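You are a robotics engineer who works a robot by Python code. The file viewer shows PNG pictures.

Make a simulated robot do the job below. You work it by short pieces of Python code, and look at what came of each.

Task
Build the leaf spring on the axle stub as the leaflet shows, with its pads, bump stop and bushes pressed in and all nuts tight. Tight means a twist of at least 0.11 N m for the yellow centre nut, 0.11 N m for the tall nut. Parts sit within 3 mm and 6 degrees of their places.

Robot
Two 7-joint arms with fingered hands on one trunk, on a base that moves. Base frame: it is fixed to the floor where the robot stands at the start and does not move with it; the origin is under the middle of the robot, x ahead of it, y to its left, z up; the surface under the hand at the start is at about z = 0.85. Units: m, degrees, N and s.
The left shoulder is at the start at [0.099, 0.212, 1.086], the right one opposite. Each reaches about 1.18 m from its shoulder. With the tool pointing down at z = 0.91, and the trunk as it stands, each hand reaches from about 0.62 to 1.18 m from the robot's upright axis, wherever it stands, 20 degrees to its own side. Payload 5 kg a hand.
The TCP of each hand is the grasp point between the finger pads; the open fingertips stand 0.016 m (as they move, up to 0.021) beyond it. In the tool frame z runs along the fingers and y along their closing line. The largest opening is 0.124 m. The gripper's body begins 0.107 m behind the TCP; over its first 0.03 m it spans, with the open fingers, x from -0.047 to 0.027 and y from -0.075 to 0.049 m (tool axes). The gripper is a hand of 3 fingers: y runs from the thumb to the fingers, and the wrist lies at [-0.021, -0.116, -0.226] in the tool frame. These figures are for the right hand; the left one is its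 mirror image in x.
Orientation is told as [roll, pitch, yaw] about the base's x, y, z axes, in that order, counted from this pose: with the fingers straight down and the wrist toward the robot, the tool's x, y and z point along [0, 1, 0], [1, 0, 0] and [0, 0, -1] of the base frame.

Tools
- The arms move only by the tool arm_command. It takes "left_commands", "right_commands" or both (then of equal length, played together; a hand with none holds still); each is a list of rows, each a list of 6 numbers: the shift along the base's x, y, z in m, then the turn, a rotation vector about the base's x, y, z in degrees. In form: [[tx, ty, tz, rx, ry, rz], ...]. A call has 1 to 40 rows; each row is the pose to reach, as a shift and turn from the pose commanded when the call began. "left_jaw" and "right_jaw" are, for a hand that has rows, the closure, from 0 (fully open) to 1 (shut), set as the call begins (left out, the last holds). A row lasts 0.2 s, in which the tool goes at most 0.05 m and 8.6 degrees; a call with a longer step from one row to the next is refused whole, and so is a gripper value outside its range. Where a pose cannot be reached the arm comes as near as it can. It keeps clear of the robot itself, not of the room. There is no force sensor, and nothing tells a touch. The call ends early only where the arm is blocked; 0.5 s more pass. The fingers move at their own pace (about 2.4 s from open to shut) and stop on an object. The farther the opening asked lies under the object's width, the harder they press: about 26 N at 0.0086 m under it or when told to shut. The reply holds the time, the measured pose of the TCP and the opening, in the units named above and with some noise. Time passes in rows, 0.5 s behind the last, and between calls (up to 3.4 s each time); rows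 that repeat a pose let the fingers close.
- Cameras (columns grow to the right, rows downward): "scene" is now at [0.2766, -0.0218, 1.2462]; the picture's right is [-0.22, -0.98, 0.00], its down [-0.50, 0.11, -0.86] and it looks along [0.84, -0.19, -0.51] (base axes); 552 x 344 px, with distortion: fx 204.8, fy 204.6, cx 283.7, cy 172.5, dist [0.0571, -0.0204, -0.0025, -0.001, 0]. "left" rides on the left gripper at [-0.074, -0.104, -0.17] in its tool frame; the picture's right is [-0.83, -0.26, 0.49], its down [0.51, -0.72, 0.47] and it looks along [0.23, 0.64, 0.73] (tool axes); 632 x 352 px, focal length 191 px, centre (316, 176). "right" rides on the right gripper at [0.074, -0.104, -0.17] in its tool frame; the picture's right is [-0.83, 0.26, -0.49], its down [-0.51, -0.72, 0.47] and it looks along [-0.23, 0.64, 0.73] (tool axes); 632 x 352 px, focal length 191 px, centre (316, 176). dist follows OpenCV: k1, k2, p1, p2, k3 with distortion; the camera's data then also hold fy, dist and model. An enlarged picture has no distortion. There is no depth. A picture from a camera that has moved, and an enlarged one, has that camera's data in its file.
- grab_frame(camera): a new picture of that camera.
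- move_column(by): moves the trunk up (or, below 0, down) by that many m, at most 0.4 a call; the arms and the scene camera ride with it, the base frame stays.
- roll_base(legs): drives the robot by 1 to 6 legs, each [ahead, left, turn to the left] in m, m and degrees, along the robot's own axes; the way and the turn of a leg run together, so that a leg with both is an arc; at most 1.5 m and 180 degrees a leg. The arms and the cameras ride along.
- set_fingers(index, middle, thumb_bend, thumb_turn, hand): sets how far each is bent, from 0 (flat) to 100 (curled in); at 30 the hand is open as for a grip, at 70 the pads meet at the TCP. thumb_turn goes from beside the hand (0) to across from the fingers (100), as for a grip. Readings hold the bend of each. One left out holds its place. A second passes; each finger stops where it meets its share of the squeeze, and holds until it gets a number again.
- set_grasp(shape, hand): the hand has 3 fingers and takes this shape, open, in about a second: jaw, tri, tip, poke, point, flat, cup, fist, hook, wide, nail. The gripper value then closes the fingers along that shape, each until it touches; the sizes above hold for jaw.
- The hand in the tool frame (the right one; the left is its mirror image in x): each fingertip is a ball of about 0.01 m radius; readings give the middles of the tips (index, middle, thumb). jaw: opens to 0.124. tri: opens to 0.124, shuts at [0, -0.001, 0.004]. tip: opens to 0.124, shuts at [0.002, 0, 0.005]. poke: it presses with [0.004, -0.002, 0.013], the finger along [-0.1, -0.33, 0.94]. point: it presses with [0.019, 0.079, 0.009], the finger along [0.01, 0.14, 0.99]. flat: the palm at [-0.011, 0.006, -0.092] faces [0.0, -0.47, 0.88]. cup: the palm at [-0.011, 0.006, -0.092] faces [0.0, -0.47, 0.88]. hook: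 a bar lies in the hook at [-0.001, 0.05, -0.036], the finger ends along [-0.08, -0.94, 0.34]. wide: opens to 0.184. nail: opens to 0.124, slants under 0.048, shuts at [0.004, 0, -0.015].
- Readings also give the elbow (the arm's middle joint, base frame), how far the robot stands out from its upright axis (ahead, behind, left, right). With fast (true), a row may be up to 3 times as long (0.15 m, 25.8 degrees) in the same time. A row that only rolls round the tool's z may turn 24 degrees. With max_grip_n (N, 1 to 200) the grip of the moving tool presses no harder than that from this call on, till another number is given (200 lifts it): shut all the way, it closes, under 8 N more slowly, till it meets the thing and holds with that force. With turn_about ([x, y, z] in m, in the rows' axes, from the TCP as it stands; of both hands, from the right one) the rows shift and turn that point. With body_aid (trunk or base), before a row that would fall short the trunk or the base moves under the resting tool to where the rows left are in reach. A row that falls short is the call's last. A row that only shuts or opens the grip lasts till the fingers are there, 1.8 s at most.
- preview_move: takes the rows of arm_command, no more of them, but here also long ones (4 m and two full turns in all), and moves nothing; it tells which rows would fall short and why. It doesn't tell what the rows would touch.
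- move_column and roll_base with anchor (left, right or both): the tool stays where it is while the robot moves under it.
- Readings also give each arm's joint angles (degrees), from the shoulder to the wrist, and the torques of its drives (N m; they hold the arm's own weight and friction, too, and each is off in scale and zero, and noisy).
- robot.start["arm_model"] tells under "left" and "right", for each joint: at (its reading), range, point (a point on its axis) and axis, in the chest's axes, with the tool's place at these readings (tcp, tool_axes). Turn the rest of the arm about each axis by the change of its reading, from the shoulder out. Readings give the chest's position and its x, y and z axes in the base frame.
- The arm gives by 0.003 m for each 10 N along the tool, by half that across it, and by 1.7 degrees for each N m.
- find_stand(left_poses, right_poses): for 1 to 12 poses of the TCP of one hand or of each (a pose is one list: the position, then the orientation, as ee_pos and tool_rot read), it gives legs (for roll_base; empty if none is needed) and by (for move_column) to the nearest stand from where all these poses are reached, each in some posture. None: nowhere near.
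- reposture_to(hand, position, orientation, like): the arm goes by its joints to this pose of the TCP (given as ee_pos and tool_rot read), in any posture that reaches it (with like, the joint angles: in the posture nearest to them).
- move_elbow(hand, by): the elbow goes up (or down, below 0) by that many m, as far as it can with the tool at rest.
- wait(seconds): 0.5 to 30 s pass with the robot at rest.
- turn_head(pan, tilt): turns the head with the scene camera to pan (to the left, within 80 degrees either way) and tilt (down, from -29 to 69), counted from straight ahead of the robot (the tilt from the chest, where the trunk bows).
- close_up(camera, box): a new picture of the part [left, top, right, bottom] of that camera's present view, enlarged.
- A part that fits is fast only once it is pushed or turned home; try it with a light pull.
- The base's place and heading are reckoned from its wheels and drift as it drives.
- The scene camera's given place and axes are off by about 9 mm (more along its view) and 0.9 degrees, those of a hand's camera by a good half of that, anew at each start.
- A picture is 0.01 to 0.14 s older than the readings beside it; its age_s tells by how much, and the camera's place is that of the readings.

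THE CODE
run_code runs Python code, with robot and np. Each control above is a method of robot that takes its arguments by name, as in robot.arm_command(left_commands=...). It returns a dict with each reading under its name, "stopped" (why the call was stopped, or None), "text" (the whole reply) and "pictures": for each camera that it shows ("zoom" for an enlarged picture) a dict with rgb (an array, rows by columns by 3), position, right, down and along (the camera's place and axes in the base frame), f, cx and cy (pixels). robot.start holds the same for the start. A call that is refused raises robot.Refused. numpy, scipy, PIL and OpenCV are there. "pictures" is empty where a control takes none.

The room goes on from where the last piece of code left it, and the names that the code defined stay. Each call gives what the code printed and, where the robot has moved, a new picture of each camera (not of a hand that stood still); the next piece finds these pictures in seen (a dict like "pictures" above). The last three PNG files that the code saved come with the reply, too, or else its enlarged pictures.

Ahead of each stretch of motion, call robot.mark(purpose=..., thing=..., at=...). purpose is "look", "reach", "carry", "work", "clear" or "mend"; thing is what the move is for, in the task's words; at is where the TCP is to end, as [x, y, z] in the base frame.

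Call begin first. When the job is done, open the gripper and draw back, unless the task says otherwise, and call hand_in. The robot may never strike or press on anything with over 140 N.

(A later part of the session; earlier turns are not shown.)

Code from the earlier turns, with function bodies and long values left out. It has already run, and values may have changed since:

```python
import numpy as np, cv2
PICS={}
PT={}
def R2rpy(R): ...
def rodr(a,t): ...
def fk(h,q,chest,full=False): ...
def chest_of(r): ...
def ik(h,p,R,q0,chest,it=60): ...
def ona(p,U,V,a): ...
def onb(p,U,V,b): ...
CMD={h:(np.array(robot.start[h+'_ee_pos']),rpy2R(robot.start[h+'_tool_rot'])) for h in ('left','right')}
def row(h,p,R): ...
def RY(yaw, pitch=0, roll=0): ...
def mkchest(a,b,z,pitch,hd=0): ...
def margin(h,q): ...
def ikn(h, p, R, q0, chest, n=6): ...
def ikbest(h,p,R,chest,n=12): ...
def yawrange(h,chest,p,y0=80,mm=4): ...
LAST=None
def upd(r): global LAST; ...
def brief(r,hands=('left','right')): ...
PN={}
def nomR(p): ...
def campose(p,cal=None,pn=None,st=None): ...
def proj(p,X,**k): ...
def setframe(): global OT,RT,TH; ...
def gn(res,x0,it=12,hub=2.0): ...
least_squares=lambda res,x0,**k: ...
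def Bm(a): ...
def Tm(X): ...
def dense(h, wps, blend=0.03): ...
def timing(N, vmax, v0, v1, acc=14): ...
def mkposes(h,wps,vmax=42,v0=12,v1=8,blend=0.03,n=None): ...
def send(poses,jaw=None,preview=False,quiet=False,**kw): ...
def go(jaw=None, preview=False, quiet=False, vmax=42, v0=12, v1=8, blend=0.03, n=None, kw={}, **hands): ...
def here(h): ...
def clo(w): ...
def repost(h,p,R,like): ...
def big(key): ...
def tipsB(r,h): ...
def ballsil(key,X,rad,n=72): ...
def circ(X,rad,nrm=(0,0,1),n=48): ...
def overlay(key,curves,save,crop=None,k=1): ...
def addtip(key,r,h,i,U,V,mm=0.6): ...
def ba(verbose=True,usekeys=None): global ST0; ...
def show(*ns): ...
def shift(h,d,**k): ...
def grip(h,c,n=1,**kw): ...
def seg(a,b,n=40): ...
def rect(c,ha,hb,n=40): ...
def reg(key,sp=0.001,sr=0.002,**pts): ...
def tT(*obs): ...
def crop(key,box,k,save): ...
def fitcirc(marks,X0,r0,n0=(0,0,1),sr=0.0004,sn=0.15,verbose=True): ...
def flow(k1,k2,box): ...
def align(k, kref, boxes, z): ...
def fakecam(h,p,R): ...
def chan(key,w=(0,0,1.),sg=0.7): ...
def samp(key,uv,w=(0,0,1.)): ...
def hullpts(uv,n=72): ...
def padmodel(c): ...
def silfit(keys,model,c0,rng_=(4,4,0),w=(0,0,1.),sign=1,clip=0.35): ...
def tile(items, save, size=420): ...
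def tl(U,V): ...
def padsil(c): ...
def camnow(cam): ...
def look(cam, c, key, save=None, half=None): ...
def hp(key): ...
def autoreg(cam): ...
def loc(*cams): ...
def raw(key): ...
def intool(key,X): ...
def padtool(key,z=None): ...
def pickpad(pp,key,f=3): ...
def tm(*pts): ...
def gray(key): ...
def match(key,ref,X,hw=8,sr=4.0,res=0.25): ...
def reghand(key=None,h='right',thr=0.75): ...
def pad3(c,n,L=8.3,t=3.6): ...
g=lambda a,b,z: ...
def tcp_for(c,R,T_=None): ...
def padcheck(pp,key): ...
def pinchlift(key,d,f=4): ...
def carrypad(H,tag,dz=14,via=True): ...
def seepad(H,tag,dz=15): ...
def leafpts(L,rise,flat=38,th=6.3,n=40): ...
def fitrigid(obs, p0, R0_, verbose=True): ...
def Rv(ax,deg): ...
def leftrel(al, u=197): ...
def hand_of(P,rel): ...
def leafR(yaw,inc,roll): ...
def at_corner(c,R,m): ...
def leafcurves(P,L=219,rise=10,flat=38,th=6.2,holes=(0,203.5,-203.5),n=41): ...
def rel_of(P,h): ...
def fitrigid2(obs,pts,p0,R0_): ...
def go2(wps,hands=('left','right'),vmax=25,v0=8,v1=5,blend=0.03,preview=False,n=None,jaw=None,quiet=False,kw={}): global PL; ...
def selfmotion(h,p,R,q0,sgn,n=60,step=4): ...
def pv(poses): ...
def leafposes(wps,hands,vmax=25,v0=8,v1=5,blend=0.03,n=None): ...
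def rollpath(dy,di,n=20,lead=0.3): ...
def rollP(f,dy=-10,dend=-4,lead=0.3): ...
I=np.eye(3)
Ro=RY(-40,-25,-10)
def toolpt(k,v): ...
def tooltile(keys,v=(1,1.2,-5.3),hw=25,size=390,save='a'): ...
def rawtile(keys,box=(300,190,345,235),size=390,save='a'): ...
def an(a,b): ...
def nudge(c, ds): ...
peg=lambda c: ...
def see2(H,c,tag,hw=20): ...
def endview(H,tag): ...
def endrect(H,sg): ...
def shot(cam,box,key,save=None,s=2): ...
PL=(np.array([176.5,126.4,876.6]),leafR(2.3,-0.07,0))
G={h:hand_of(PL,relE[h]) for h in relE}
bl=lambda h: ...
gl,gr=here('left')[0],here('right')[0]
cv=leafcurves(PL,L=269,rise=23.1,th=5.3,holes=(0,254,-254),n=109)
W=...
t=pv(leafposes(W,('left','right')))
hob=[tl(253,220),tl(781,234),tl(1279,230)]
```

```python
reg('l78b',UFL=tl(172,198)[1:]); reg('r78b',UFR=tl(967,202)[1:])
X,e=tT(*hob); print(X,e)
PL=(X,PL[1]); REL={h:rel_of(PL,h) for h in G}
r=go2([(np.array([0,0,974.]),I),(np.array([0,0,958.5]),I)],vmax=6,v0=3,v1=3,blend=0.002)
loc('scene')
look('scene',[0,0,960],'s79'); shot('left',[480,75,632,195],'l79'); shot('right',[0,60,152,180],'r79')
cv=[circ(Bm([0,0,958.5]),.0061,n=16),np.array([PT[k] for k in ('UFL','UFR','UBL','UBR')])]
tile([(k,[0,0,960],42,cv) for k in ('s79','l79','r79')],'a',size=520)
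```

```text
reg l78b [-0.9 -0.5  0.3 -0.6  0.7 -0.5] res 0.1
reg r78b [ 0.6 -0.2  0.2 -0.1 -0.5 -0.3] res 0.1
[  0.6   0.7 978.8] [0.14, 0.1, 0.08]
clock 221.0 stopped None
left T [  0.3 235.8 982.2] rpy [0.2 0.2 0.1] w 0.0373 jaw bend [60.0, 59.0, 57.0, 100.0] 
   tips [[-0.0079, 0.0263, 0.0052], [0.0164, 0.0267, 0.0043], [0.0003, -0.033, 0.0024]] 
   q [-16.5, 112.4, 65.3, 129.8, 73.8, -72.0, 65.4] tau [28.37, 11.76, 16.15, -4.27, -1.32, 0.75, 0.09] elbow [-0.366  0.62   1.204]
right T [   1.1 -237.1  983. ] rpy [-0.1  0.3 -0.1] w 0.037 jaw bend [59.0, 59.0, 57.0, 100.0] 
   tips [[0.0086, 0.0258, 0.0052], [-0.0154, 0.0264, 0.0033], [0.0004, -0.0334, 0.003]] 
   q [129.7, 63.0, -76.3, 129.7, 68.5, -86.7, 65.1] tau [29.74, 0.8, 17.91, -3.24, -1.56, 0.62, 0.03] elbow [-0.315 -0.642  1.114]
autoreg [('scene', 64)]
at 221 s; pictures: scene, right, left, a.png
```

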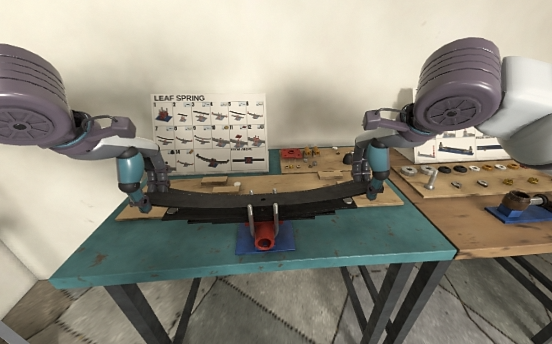

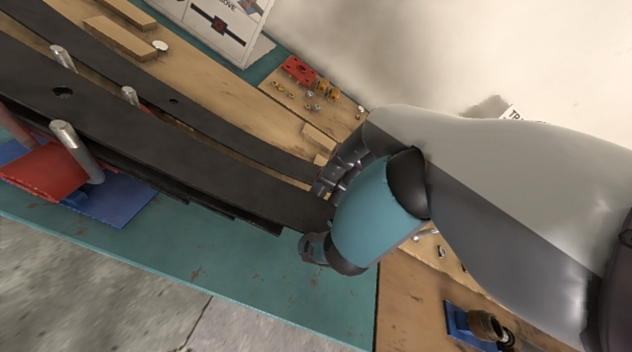

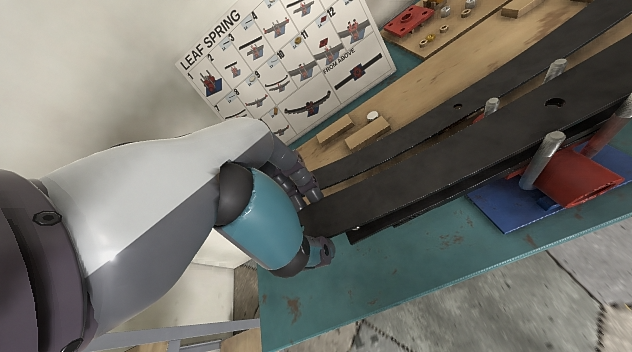

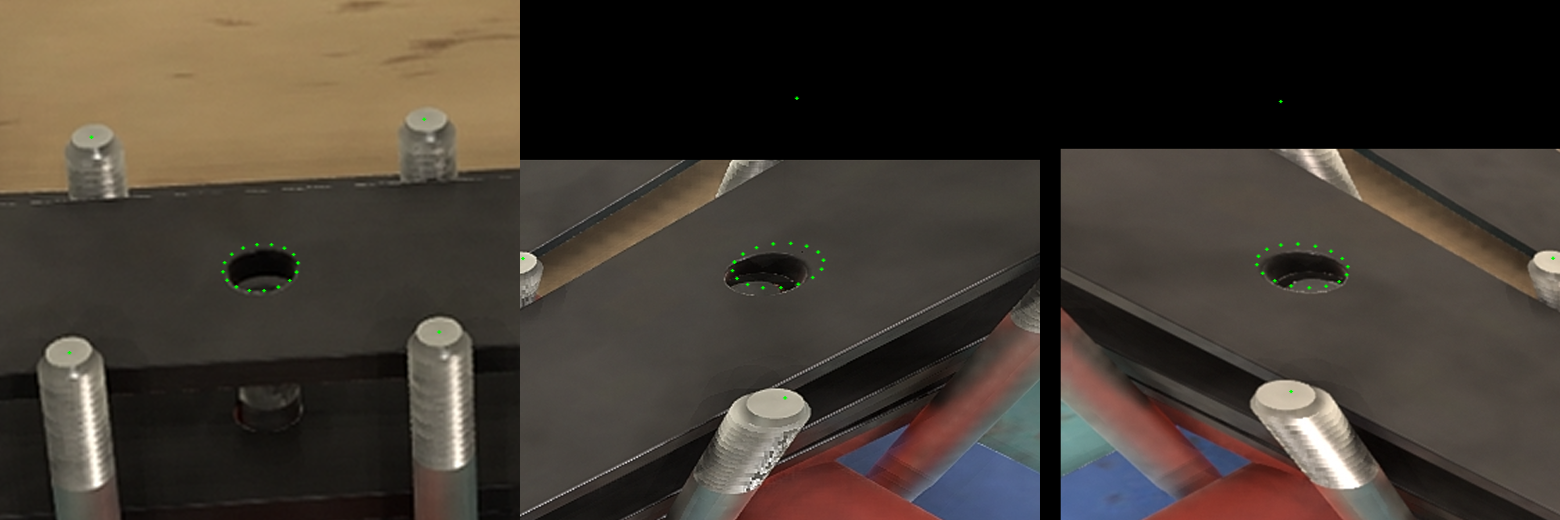

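```python
r=go2([(np.array([0,0,935.0]),I)],vmax=6,v0=3,v1=3)
loc('scene')
look('scene',[0,0,940],'s80'); shot('left',[480,75,632,195],'l80'); shot('right',[0,60,152,180],'r80')
cv=[circ(Bm([0,0,935.8]),.0061,n=16),np.array([PT[k] for k in ('UFL','UFR','UBL','UBR')])]
tile([(k,[0,0,945],42,cv) for k in ('s80','l80','r80')],'a',size=520)
```

```text
clock 222.8 stopped None
left T [  1.  236.4 960.2] rpy [0.1 0.2 0.1] w 0.0373 jaw bend [60.0, 59.0, 57.0, 100.0] 
   tips [[-0.0079, 0.0263, 0.0052], [0.0164, 0.0267, 0.0043], [0.0003, -0.033, 0.0024]] 
   q [-17.9, 112.1, 63.7, 130.6, 71.1, -70.5, 66.7] tau [27.15, 12.32, 15.2, -4.3, -1.31, 0.64, 0.14] elbow [-0.368  0.622  1.201]
right T [  -0.7 -239.2  960.4] rpy [ 0.   0.3 -0.1] w 0.0375 jaw bend [59.0, 59.0, 57.0, 100.0] 
   tips [[0.0086, 0.0258, 0.0052], [-0.0143, 0.0272, 0.0051], [0.0004, -0.0334, 0.003]] 
   q [127.5, 63.6, -76.9, 130.7, 66.0, -85.4, 65.8] tau [29.84, 0.06, 18.18, -2.38, -1.55, 0.2, -0.04] elbow [-0.317 -0.644  1.101]
autoreg [('scene', 63)]
at 223 s; pictures: scene, right, left, a.png
```

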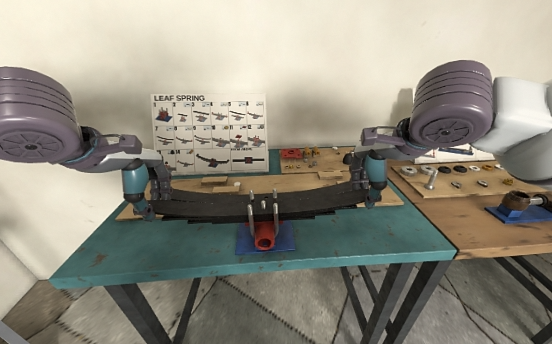

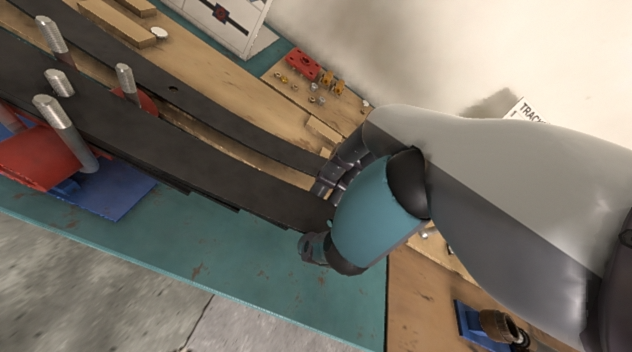

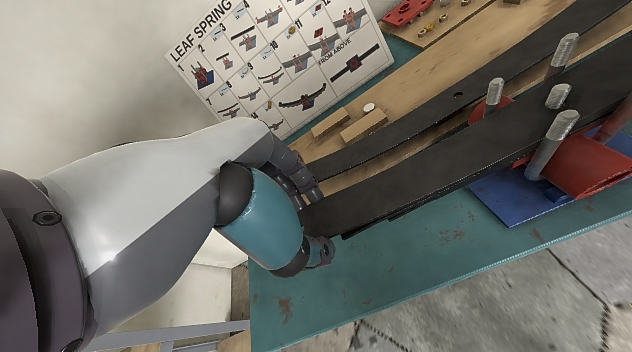

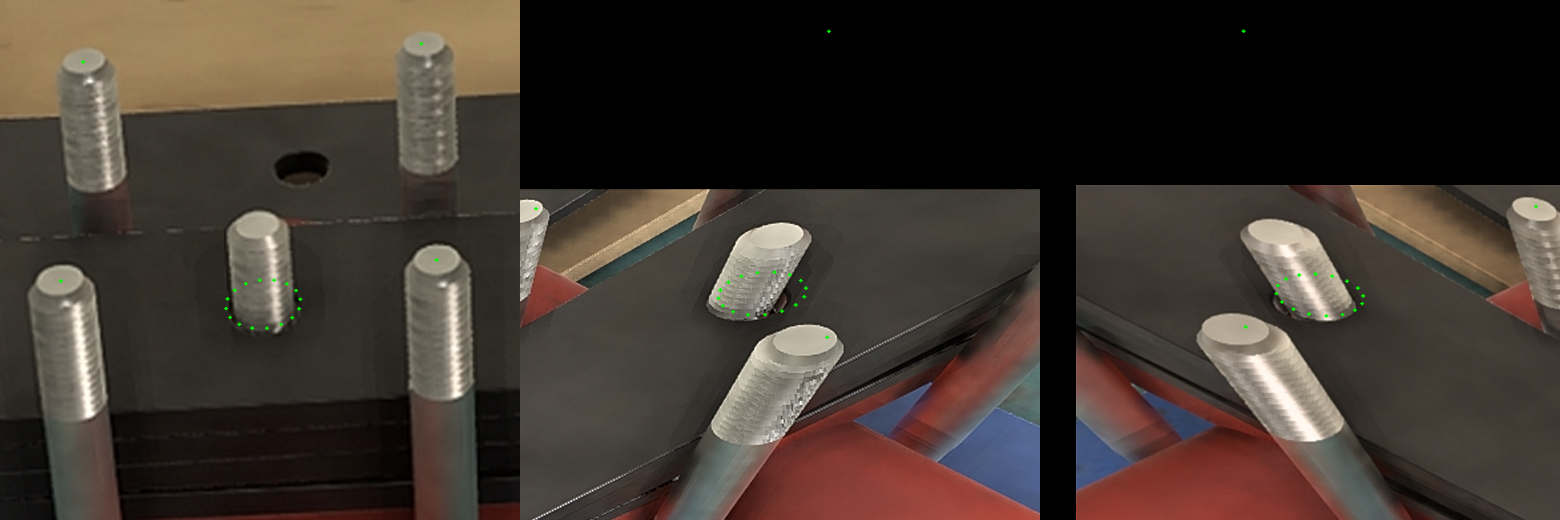

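```python
c0_=np.array([205,110,865.])
look('scene',c0_,'s81'); look('left',c0_,'l81'); look('right',c0_,'r81')
reg('l80',UFL=tl(805,340)[1:]); reg('r80',UFR=tl(1236,327)[1:])
tile([(k,c0_,60,[padsil(np.array([215,96,865.4]))]) for k in ('s81','l81','r81')],'a',size=520)
```

```text
reg l80 [-1.8 -0.6  0.5 -0.7  1.1 -1.1] res 0.2
reg r80 [ 0.5 -0.7 -0.1 -0.5 -0.3 -0.5] res 0.1
at 223 s; pictures: a.png
```

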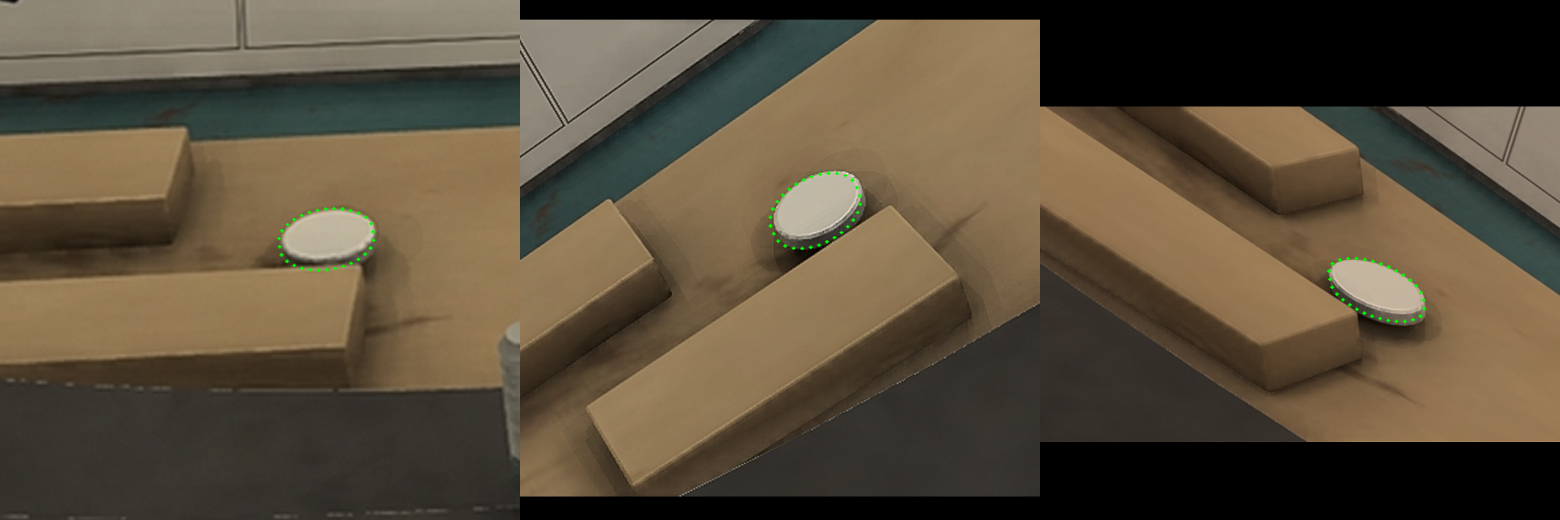

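```python
print('L4 block back-right',tT(tl(361,266),tl(892,205),tl(1358,313)))
print('L4 block front-right',tT(tl(346,346),tl(959,276),tl(1260,346)))
print('L3 block front-right',tT(tl(166,198),tl(654,259),tl(1271,167)))
print('L3 block back-right',tT(tl(187,127),tl(611,200),tl(1358,147)))
print('pad',tT(tl(329,233),tl(818,205),tl(1378,286)))
PF=np.array([214.6,95.6,865.4])
for y in (95,-80):
    R=RY(y); tg=tcp_for(PF,R); p,_=here('right')
    print(y,pv({'right':mkposes('right',[(Bm(p+[0,0,55]),RY(0)),(Bm(tg+[-20,-30,110]),R),(Bm(tg),R)])+[(Bm([100,200,1000]),RY(y/2)),(Bm([0,254,965]),RY(0))]}))
```

```text
L4 block back-right (array([193.4,  84.4, 870. ]), [0.43, 0.25, 0.32])
L4 block front-right (array([161.4,  84.6, 870.1]), [0.08, 0.1, 0.17])
L3 block front-right (array([226.3, 134.3, 870.1]), [0.22, 0.18, 0.04])
L3 block back-right (array([257.9, 134.2, 870.3]), [0.19, 0.36, 0.36])
pad (array([214.1,  95. , 865.4]), [0.2, 0.27, 0.09])
95 right hand would fall short: row 23 (row 23: the arm would meet the other arm; short by 0.083 m and 33.0 degrees; the last pose is in reach with the trunk moved by -0.2 m; with body_aid the robot looks for a place from which the rows are in reach)
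-80 right hand would fall short: row 21 (row 21: the arm would meet the other arm; short by 0.09 m and 30.0 degrees; the last pose is in reach with the trunk moved by -0.2 m; with body_aid the robot looks for a place from which the rows are in reach)
at 223 s; pictures: scene
```

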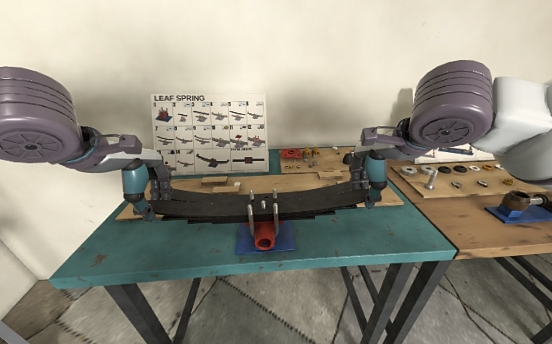

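```python
PF=np.array([214.1,95.0,865.4]); RF=RY(85); tg=tcp_for(PF,RF)
robot.mark(purpose='clear',thing='fourth leaf',at=list(Bm([0,-238,1010])))
r=go2([(np.array([0,0,933.5]),I)],n=2,jaw={'left':clo(56),'right':clo(56)},quiet=True)
pl,Rl=here('left'); pr,Rr=here('right')
robot.mark(purpose='mend',thing='pad that fell between the blocks',at=list(Bm(tg)))
r=go(left=[(pl+[0,0,50],Rl),([90,440,1080],Ro)],right=[(pr+[0,0,50],Rr),([110,-90,1030],RY(35))],vmax=38,v0=8,v1=12,blend=0.02,quiet=True)
r=upd(robot.set_grasp(shape='nail',hand='right'))
r=go(right=[(tg+[-15,-25,85],RY(78)),(tg+[0,0,22],RF)],vmax=32,v0=12,v1=5,n=10,jaw={'right':clo(27)})
loc('scene','left')
look('scene',PF,'s82'); look('left',PF,'l82'); look('right',PF,'r82',half=40)
c,s=silfit(['r82'],padmodel,PF,(4,4,0)); print(c,s,'in tool',intool('r82',Bm(c)).round(1))
tile([(k,PF+[0,0,10],45,[padsil(PF),np.array(tipsB(LAST,'right'))]) for k in ('s82','l82','r82')],'a',size=520)
```

```text
clock 232.1 stopped None
right T [216.8  94.9 883.9] rpy [ 0.2 -0.1 85. ] w 0.0277 nail bend [71.0, 93.0, 50.0, 100.0] 
   tips [[0.0038, 0.0245, -0.0149], [-0.0134, -0.0043, -0.0564], [0.0034, -0.0254, -0.0163]] 
   q [118.6, 15.0, -73.2, 66.3, 99.5, -70.8, -38.1] tau [46.8, -0.04, 16.45, 3.33, 0.67, 0.82, 0.11] elbow [-0.089 -0.328  1.036]
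autoreg [('scene', 55), ('left', 83)]
[215.65  97.7  865.4 ] 0.5 in tool [ 1.8  3.3 17.7]
at 232 s; pictures: scene, right, left, a.png
```

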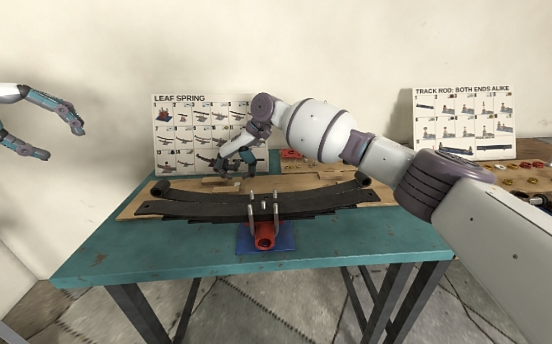

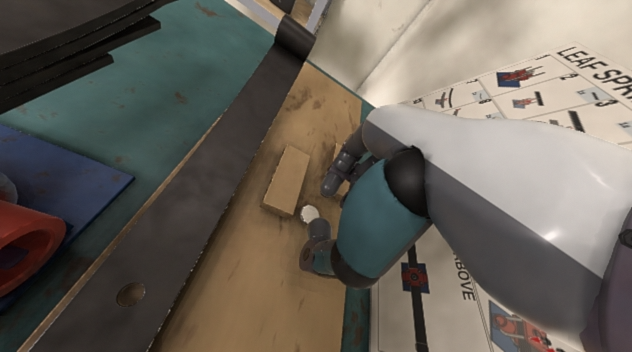

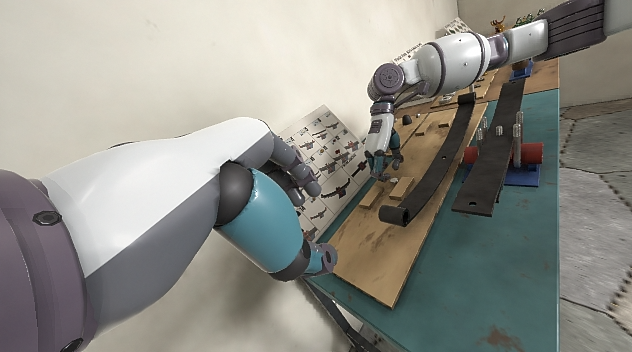

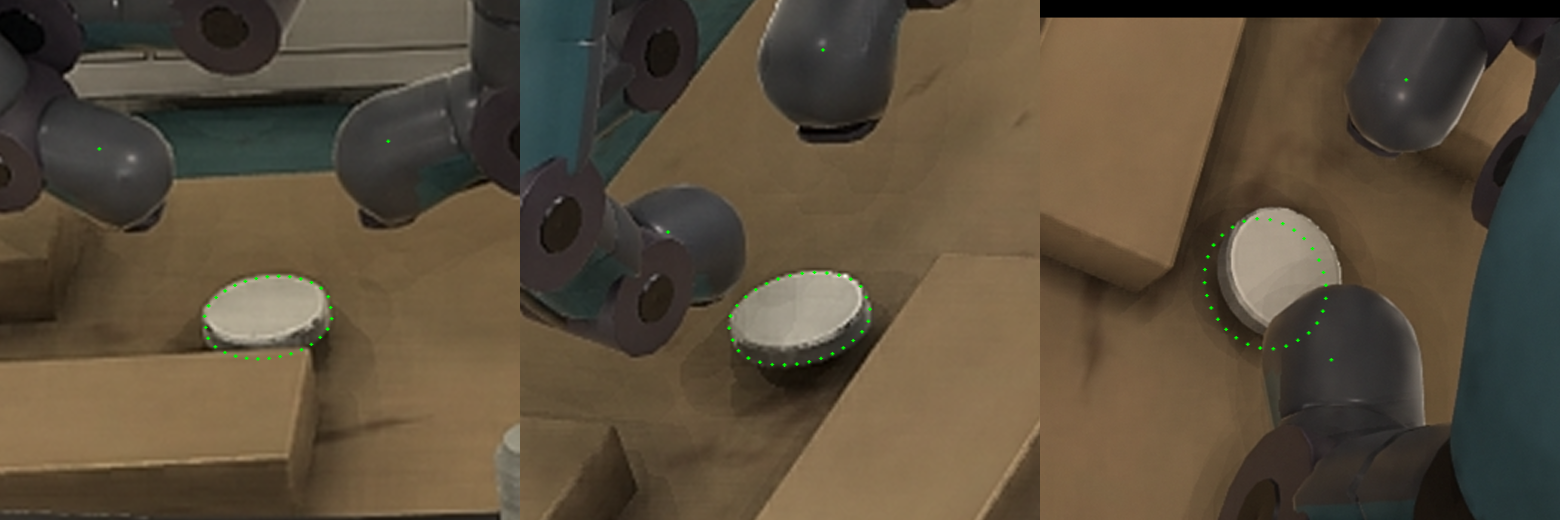

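```python
print('thumb nail',tT(tl(380,226),tl(838,139)),'index nail',tT(tl(137,230),tl(706,302)))
PT['PF']=Bm(PF); PT['BK4']=Bm([193.4,84.4,870]); PT['BK4f']=Bm([161.4,84.6,870.1])
def truetcp(key):
    p=PICS[key]; x=PN[p['pose']]; t,R=p['tcp']; return Tm(t+x[:3]+np.cross(x[3:],t-p['position']))
u=proj('r82',Bm(c)); reg('r82',PF=tuple(u),BK4=tl(1172,265)[1:])
shot('right',[80,170,330,330],'r82b','b'); print(truetcp('r82').round(1),here('right')[0].round(1),proj('r82b',PT['L5c']),proj('r82b',PT['BK4f']))
```

```text
thumb nail (array([211.3,  72.9, 883.8]), [0.61, 0.61]) index nail (array([215.5, 115.6, 881.9]), [0.05, 0.05])
reg r82 [-2.4 -1.9 -0.4 -1.1  0.5  0.8] res 2.7
[215.6  91.4 882.6] [215.   93.7 882.1] [312.98   536.3838] [889.3308 139.9895]
at 232 s; pictures: b.png
```

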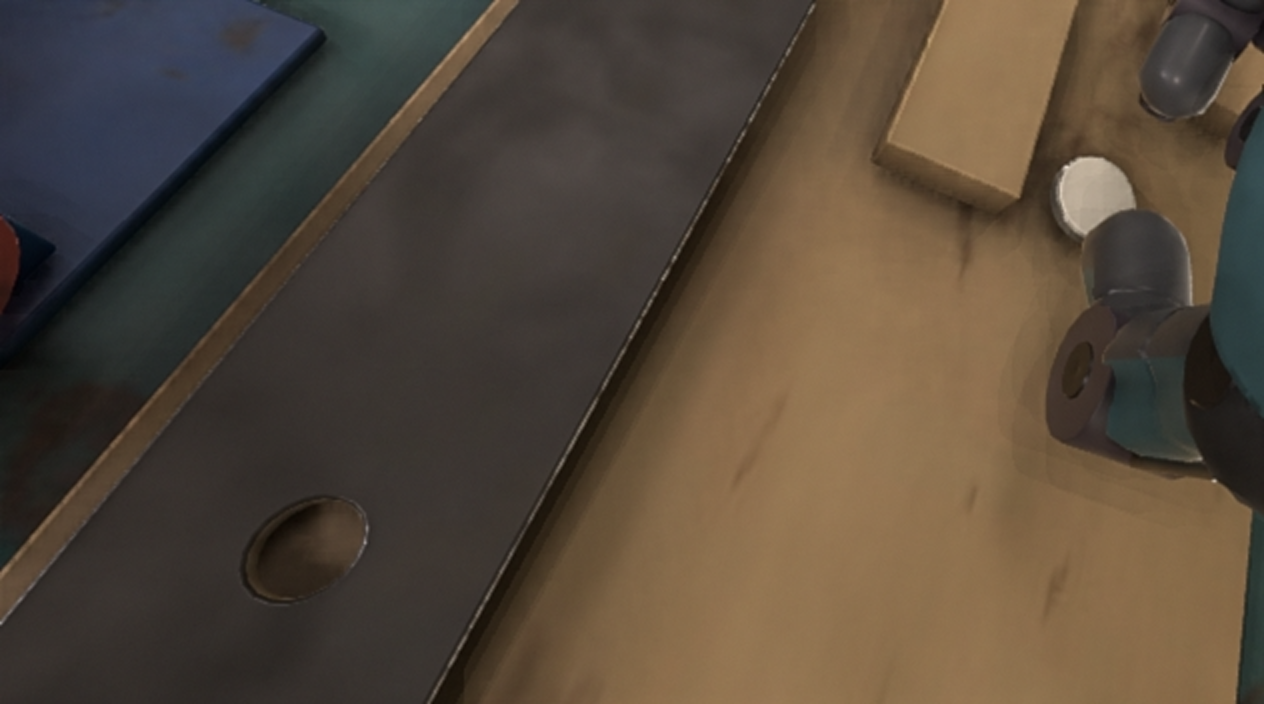

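```python
reg('r82b',L5c=(305,549),BK4f=(886,143)); tt=truetcp('r82'); e=tg-tt; print(tt.round(1),e.round(1))
e[1]=min(e[1],1.8)
shift('right',e+[0,0,0.3],vmax=8,v0=6,v1=3,quiet=True); brief(LAST,['right'])
loc('scene','left'); look('scene',PF,'s83'); look('left',PF,'l83'); look('right',PF,'r83',half=40)
tile([(k,PF,30,[padsil(PF)]) for k in ('s83','l83')],'a',size=600); tooltile(['r36','r66','r83'],save='b')
```

```text
reg r82b [-1.8 -0.8 -1.3 -1.   1.5 -4.2] res 5.7
[216.   92.2 881.6] [ -1.1   1.5 -21.5]
clock 233.2 stopped None
right T [214.7  93.9 861.6] rpy [ 0.1  0.1 84.8] w 0.0277 nail bend [71.0, 93.0, 50.0, 100.0] 
   tips [[0.0038, 0.0245, -0.0149], [-0.0134, -0.0043, -0.0564], [0.0034, -0.0254, -0.0163]] 
   q [117.1, 15.0, -73.3, 66.7, 98.5, -69.7, -38.4] tau [46.68, -1.52, 15.58, 2.82, 0.93, 0.62, 0.09] elbow [-0.088 -0.326  1.023]
autoreg [('scene', 52), ('left', 68)]
at 233 s; pictures: scene, right, a.png, b.png
```

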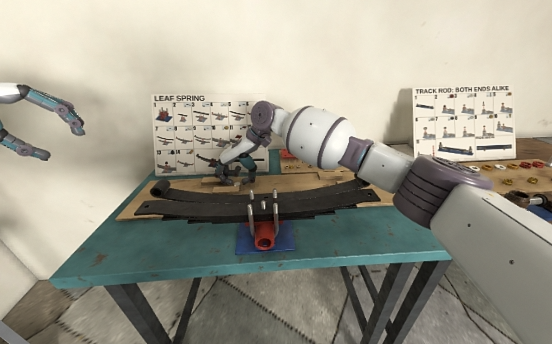

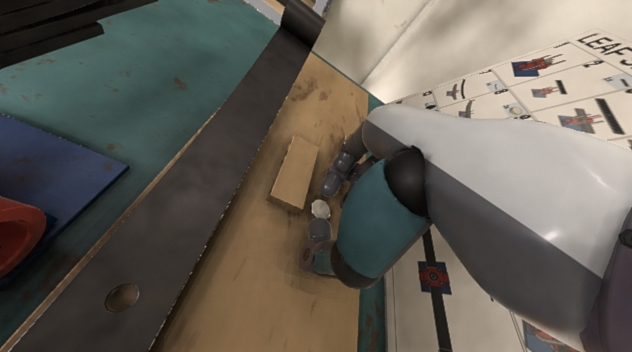

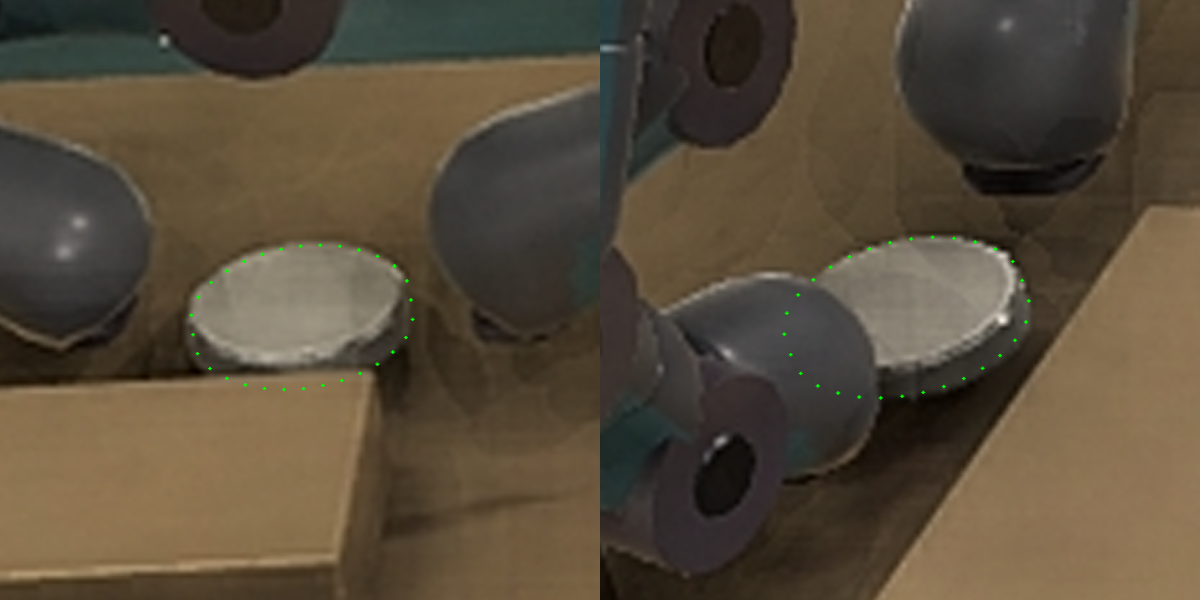

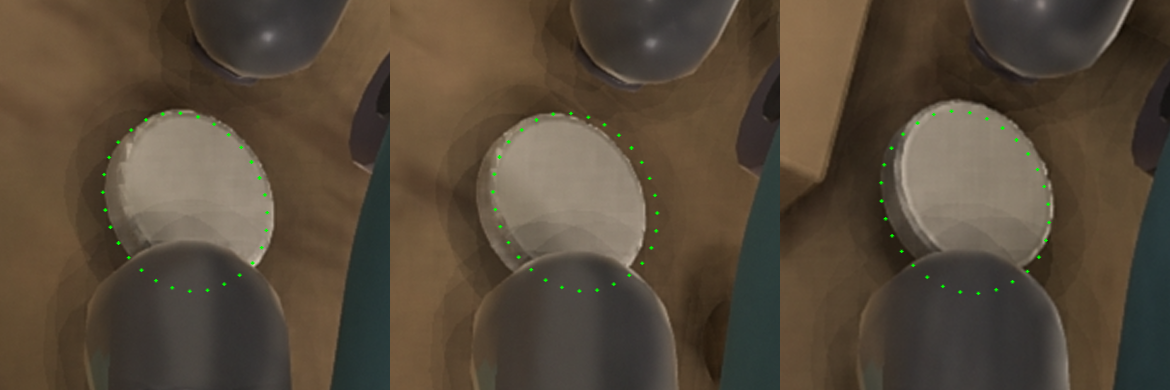

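```python
H4L=np.array([0,254,958.]); DEST=H4L+[0,0,5]
pinchlift('r84',[0,0.9,0.0]); tooltile(['r37c','r67c','r84b','r84c'],v=(0.5,0,-4.6),hw=20,save='b')
loc('scene'); look('scene',H4L,'s85a'); look('left',H4L,'l85a'); look('scene',H4L*[1,-1,1],'s85b'); look('left',H4L*[1,-1,1],'l85b')
tile([('s85a',H4L,20,[]),('l85a',H4L,20,[]),('s85b',H4L*[1,-1,1],20,[]),('l85b',H4L*[1,-1,1],20,[])],'c',size=390)
```

```text
r84b pad in tool [ 0.37 -3.62 -4.59] 0.3 width 0.0034
r84c pad in tool [ 0.82 -1.9  -4.6 ] 0.13 width 0.0011
autoreg [('left', 70)]
clock 237.0 stopped None
right T [213.4  96.7 875.3] rpy [ 0.1  0.1 84.8] w 0.0011 nail bend [75.0, 98.0, 53.0, 100.0] 
   tips [[0.0056, 0.0085, -0.0147], [-0.0128, -0.0038, -0.0665], [0.0026, -0.0096, -0.018]] 
   q [117.7, 14.9, -72.7, 66.8, 98.5, -70.5, -37.9] tau [46.48, -1.48, 14.89, 3.18, 0.9, 0.67, 0.09] elbow [-0.088 -0.325  1.028]
autoreg [('scene', 53)]
at 237 s; pictures: scene, right, a.png, b.png, c.png
```

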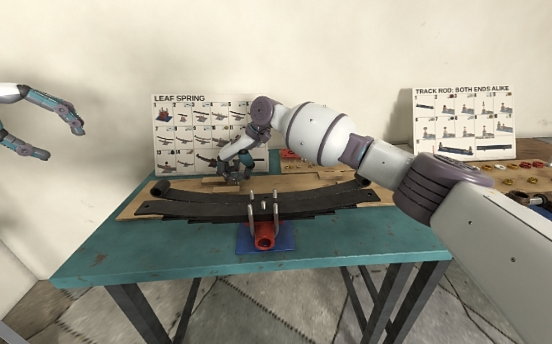

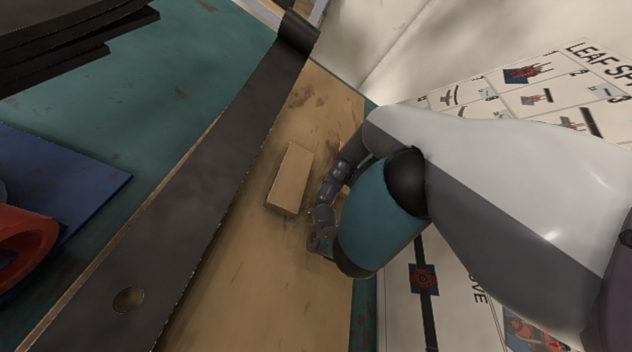

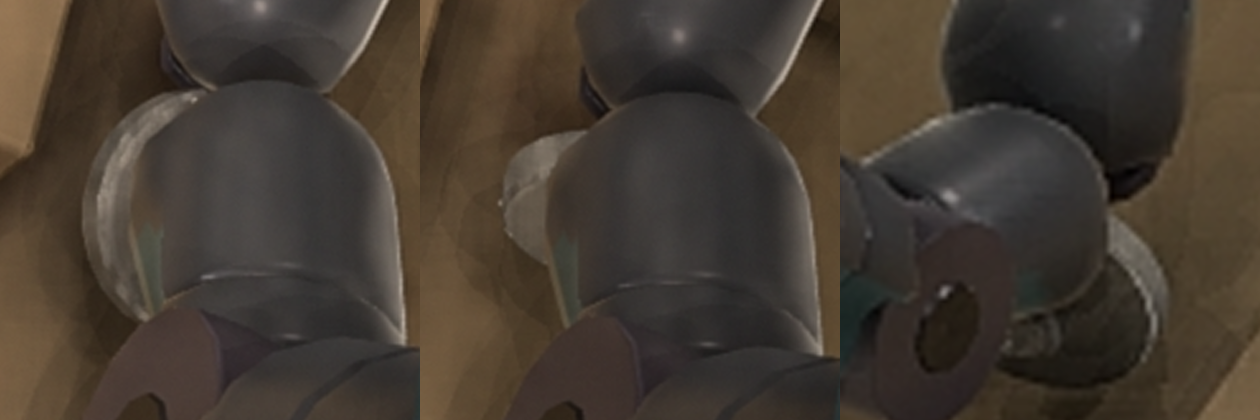

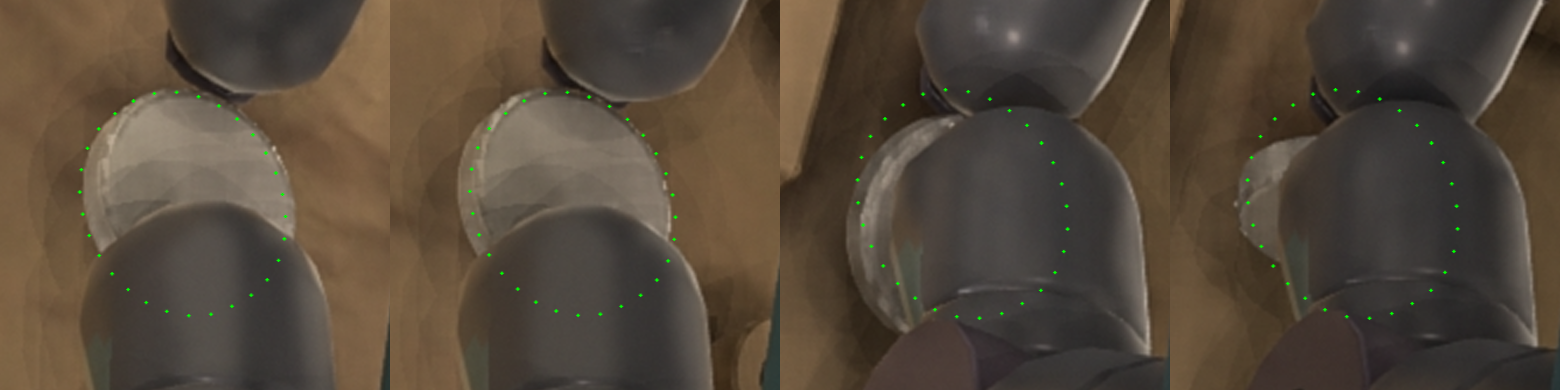

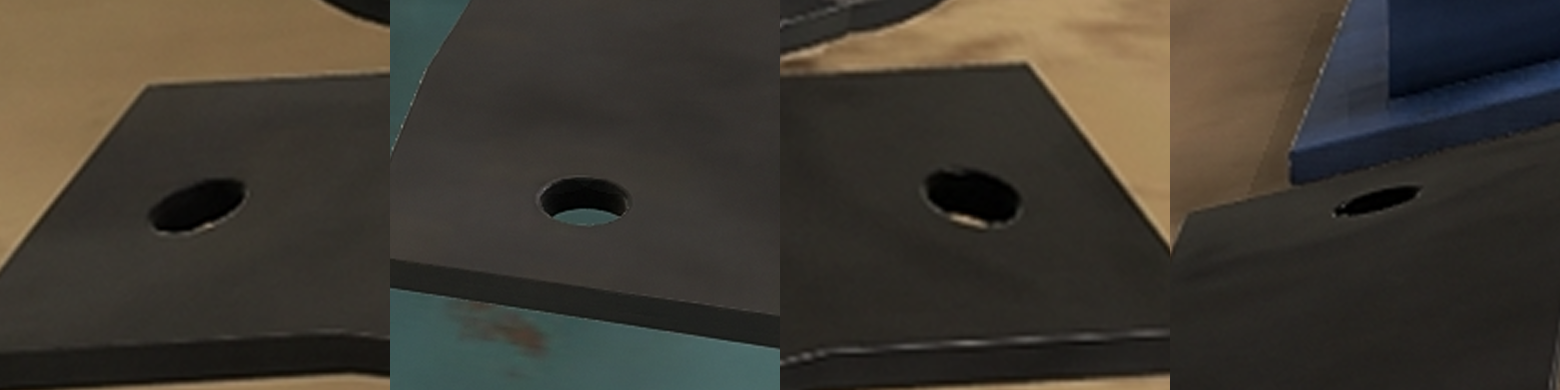

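```python
H4L,e1=tT(tl(198,206),tl(584,201)); H4R,e2=tT(tl(972,197),tl(1377,200)); print(H4L,e1,H4R,e2)
look('scene',PF,'s86'); look('left',PF,'l86'); look('right',PF,'r86')
tile([(k,PF+[0,0,3],30,[padsil(PF)]) for k in ('s86','l86','r86')],'a',size=520)
```

```text
[  0.  254.  956.7] [0.22, 0.22] [  -1.  -253.2  957.7] [0.68, 0.68]
at 237 s; pictures: a.png
```

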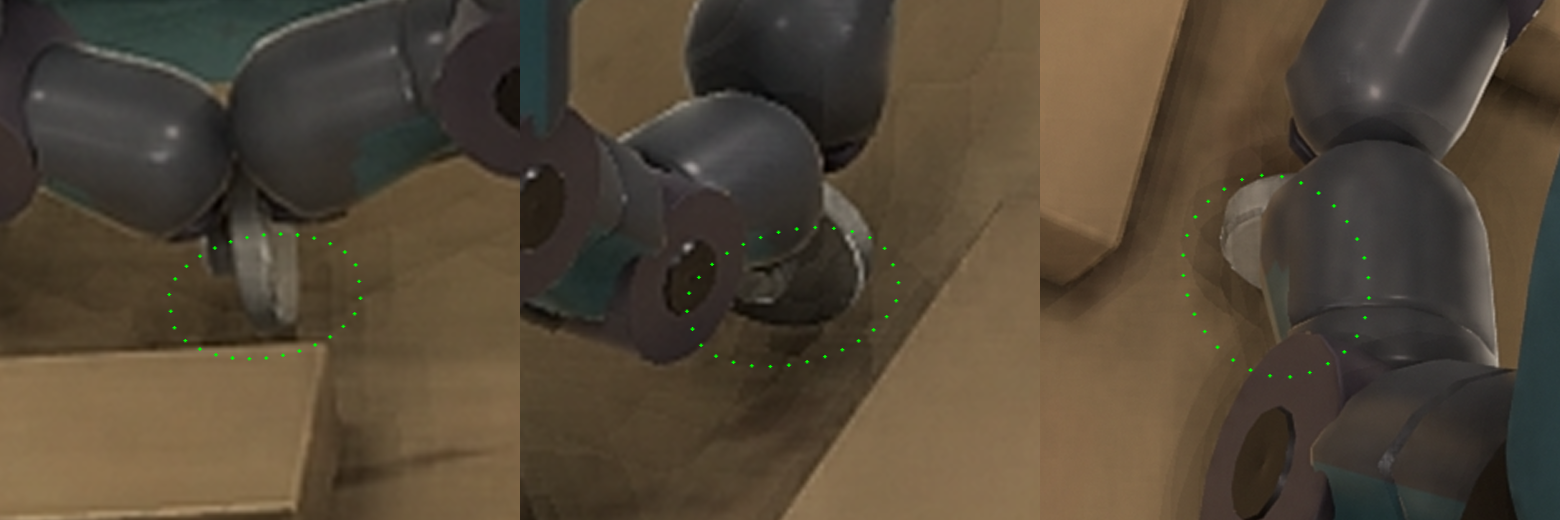

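```python
M=tm((866,275),(852,238),(828,210),(846,307),(800,323),(748,313),(233,205),(235,250),(243,298),(258,327))
cc,nn=fitcirc(M,[212,95,872],10.85,n0=(0,1,-0.1),sr=0.0002,sn=0.3)
print('lowest z',cc[2]-10.85*np.hypot(nn[0],nn[1]))
disc=lambda c,n,off: (lambda e1:np.array([Bm(c+off*n+10.85*(np.cos(t)*e1+np.sin(t)*np.cross(n,e1))) for t in np.linspace(0,6.283,36,endpoint=False)]))(np.cross(n,[0,0,1])/np.linalg.norm(np.cross(n,[0,0,1])))
tile([(k,PF+[0,0,3],25,[disc(cc,nn,0),disc(cc,nn,-3.6)]) for k in ('s86','l86','r86')],'a',size=520)
```

```text
circle [215.1  95.7 870.4] r 10.9 normal [-0.024  0.996 -0.08 ] max res mm 0.24
lowest z 859.6179393529594
at 237 s; pictures: a.png
```

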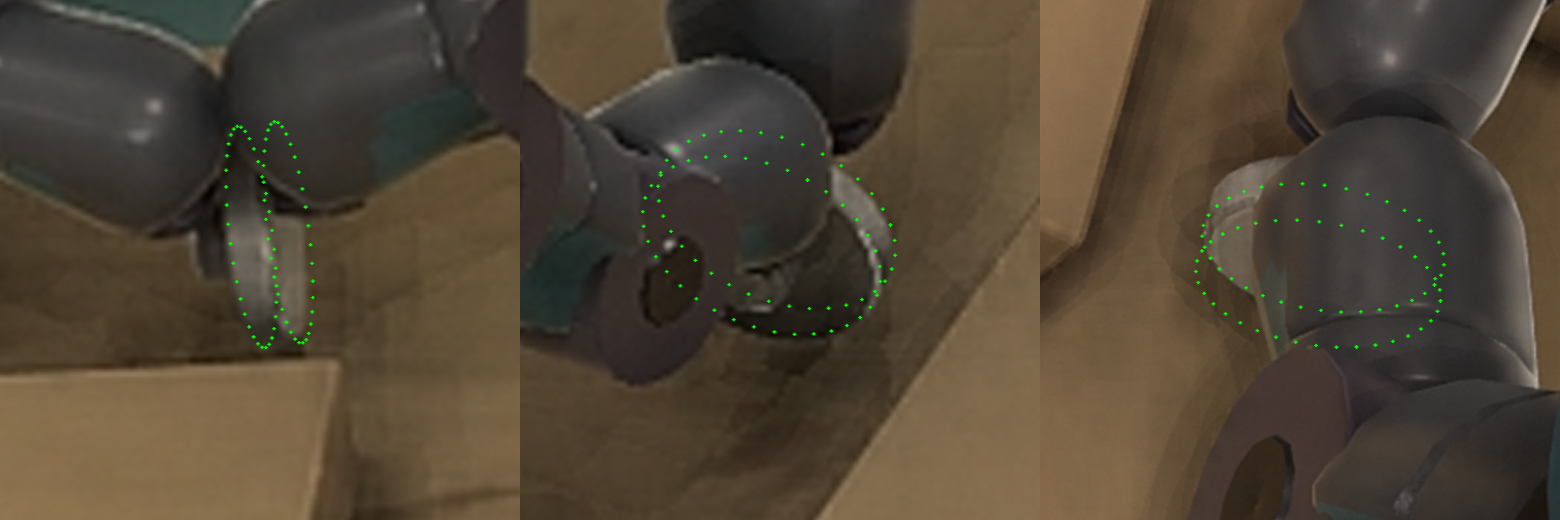

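```python
p,R=here('right')
robot.mark(purpose='mend',thing='pad, flipped on edge: stand it on its peg again',at=list(Bm(p+[0,-42,-7])))
go(right=[(p+[0,-10,3],R),(p+[0,-48,3],R),(p+[0,-52,-3.2],R)],vmax=16,v0=6,v1=3,blend=0.004,quiet=True)
p,R=here('right')
send({'right':[(Bm(p+[0,17.5*np.sin(t),-17.5*(1-np.cos(t))]),R) for t in np.radians([10,20,30,38])]})
loc('scene','left'); cF=np.array([215,50,866.]); look('scene',cF,'s87'); look('left',cF,'l87'); look('right',cF,'r87')
tile([(k,cF,30,[]) for k in ('s87','l87','r87')],'a',size=520)
```

```text
clock 239.6 stopped None
right T [213.5  56.8 867.9] rpy [ 0.1  0.2 84.8] w 0.0 nail bend [75.0, 98.0, 54.0, 100.0] 
   tips [[0.0057, 0.0102, -0.0153], [-0.0128, -0.0038, -0.0665], [0.0029, -0.0096, -0.0173]] 
   q [116.7, 18.8, -72.3, 69.4, 99.2, -71.1, -39.3] tau [45.25, -0.74, 15.11, 1.9, 0.51, 0.67, 0.06] elbow [-0.099 -0.357  1.023]
autoreg [('scene', 57), ('left', 76)]
at 240 s; pictures: scene, right, a.png
```

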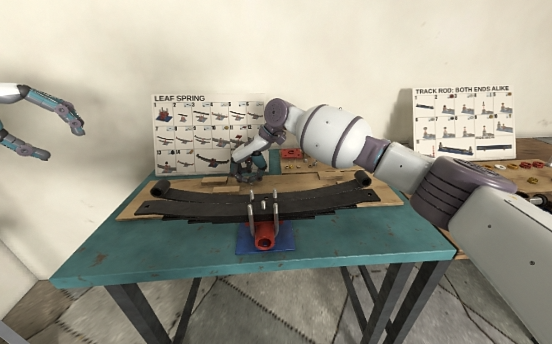

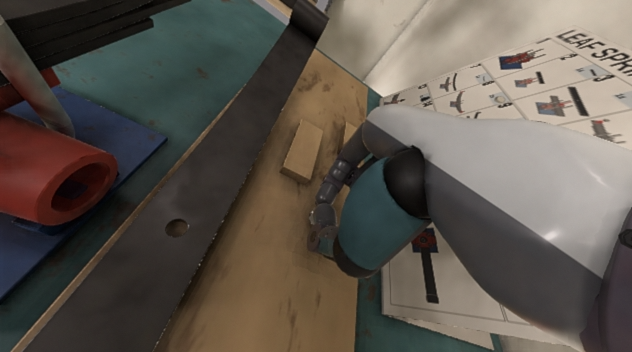

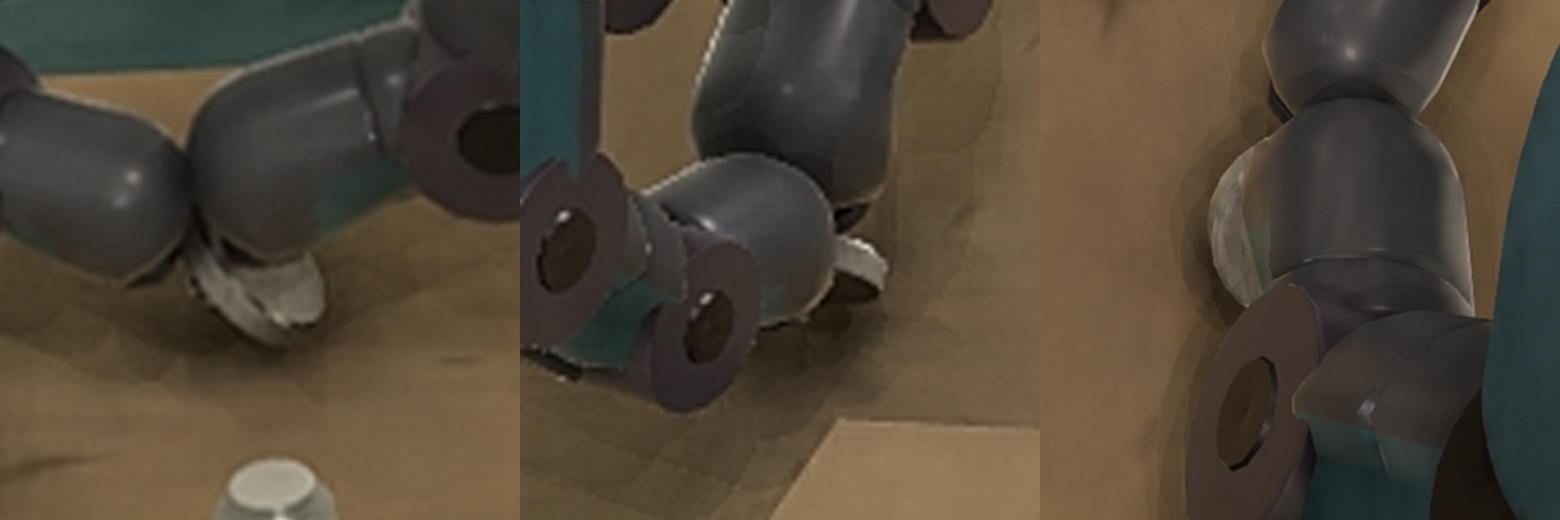

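```python
grip('right',clo(28),n=3,max_grip_n=200)
loc('scene','left'); cF=np.array([215,53,864.]); look('scene',cF,'s88'); look('left',cF,'l88'); look('right',cF,'r88')
tile([(k,cF,30,[padsil(np.array([215,53,865.4]))]) for k in ('s88','l88','r88')],'a',size=520)
```

```text
clock 241.3 stopped None
right T [213.8  56.5 868. ] rpy [ 0.1  0.1 84.8] w 0.0283 nail bend [71.0, 93.0, 50.0, 100.0] 
   tips [[0.004, 0.0239, -0.0139], [-0.0135, -0.0041, -0.0567], [0.0021, -0.0261, -0.0158]] 
   q [116.7, 18.9, -72.3, 69.4, 99.2, -71.0, -39.3] tau [46.74, -0.9, 15.64, 3.26, 0.89, 0.76, 0.1] elbow [-0.099 -0.357  1.023]
autoreg [('scene', 56), ('left', 78)]
at 241 s; pictures: scene, right, a.png
```

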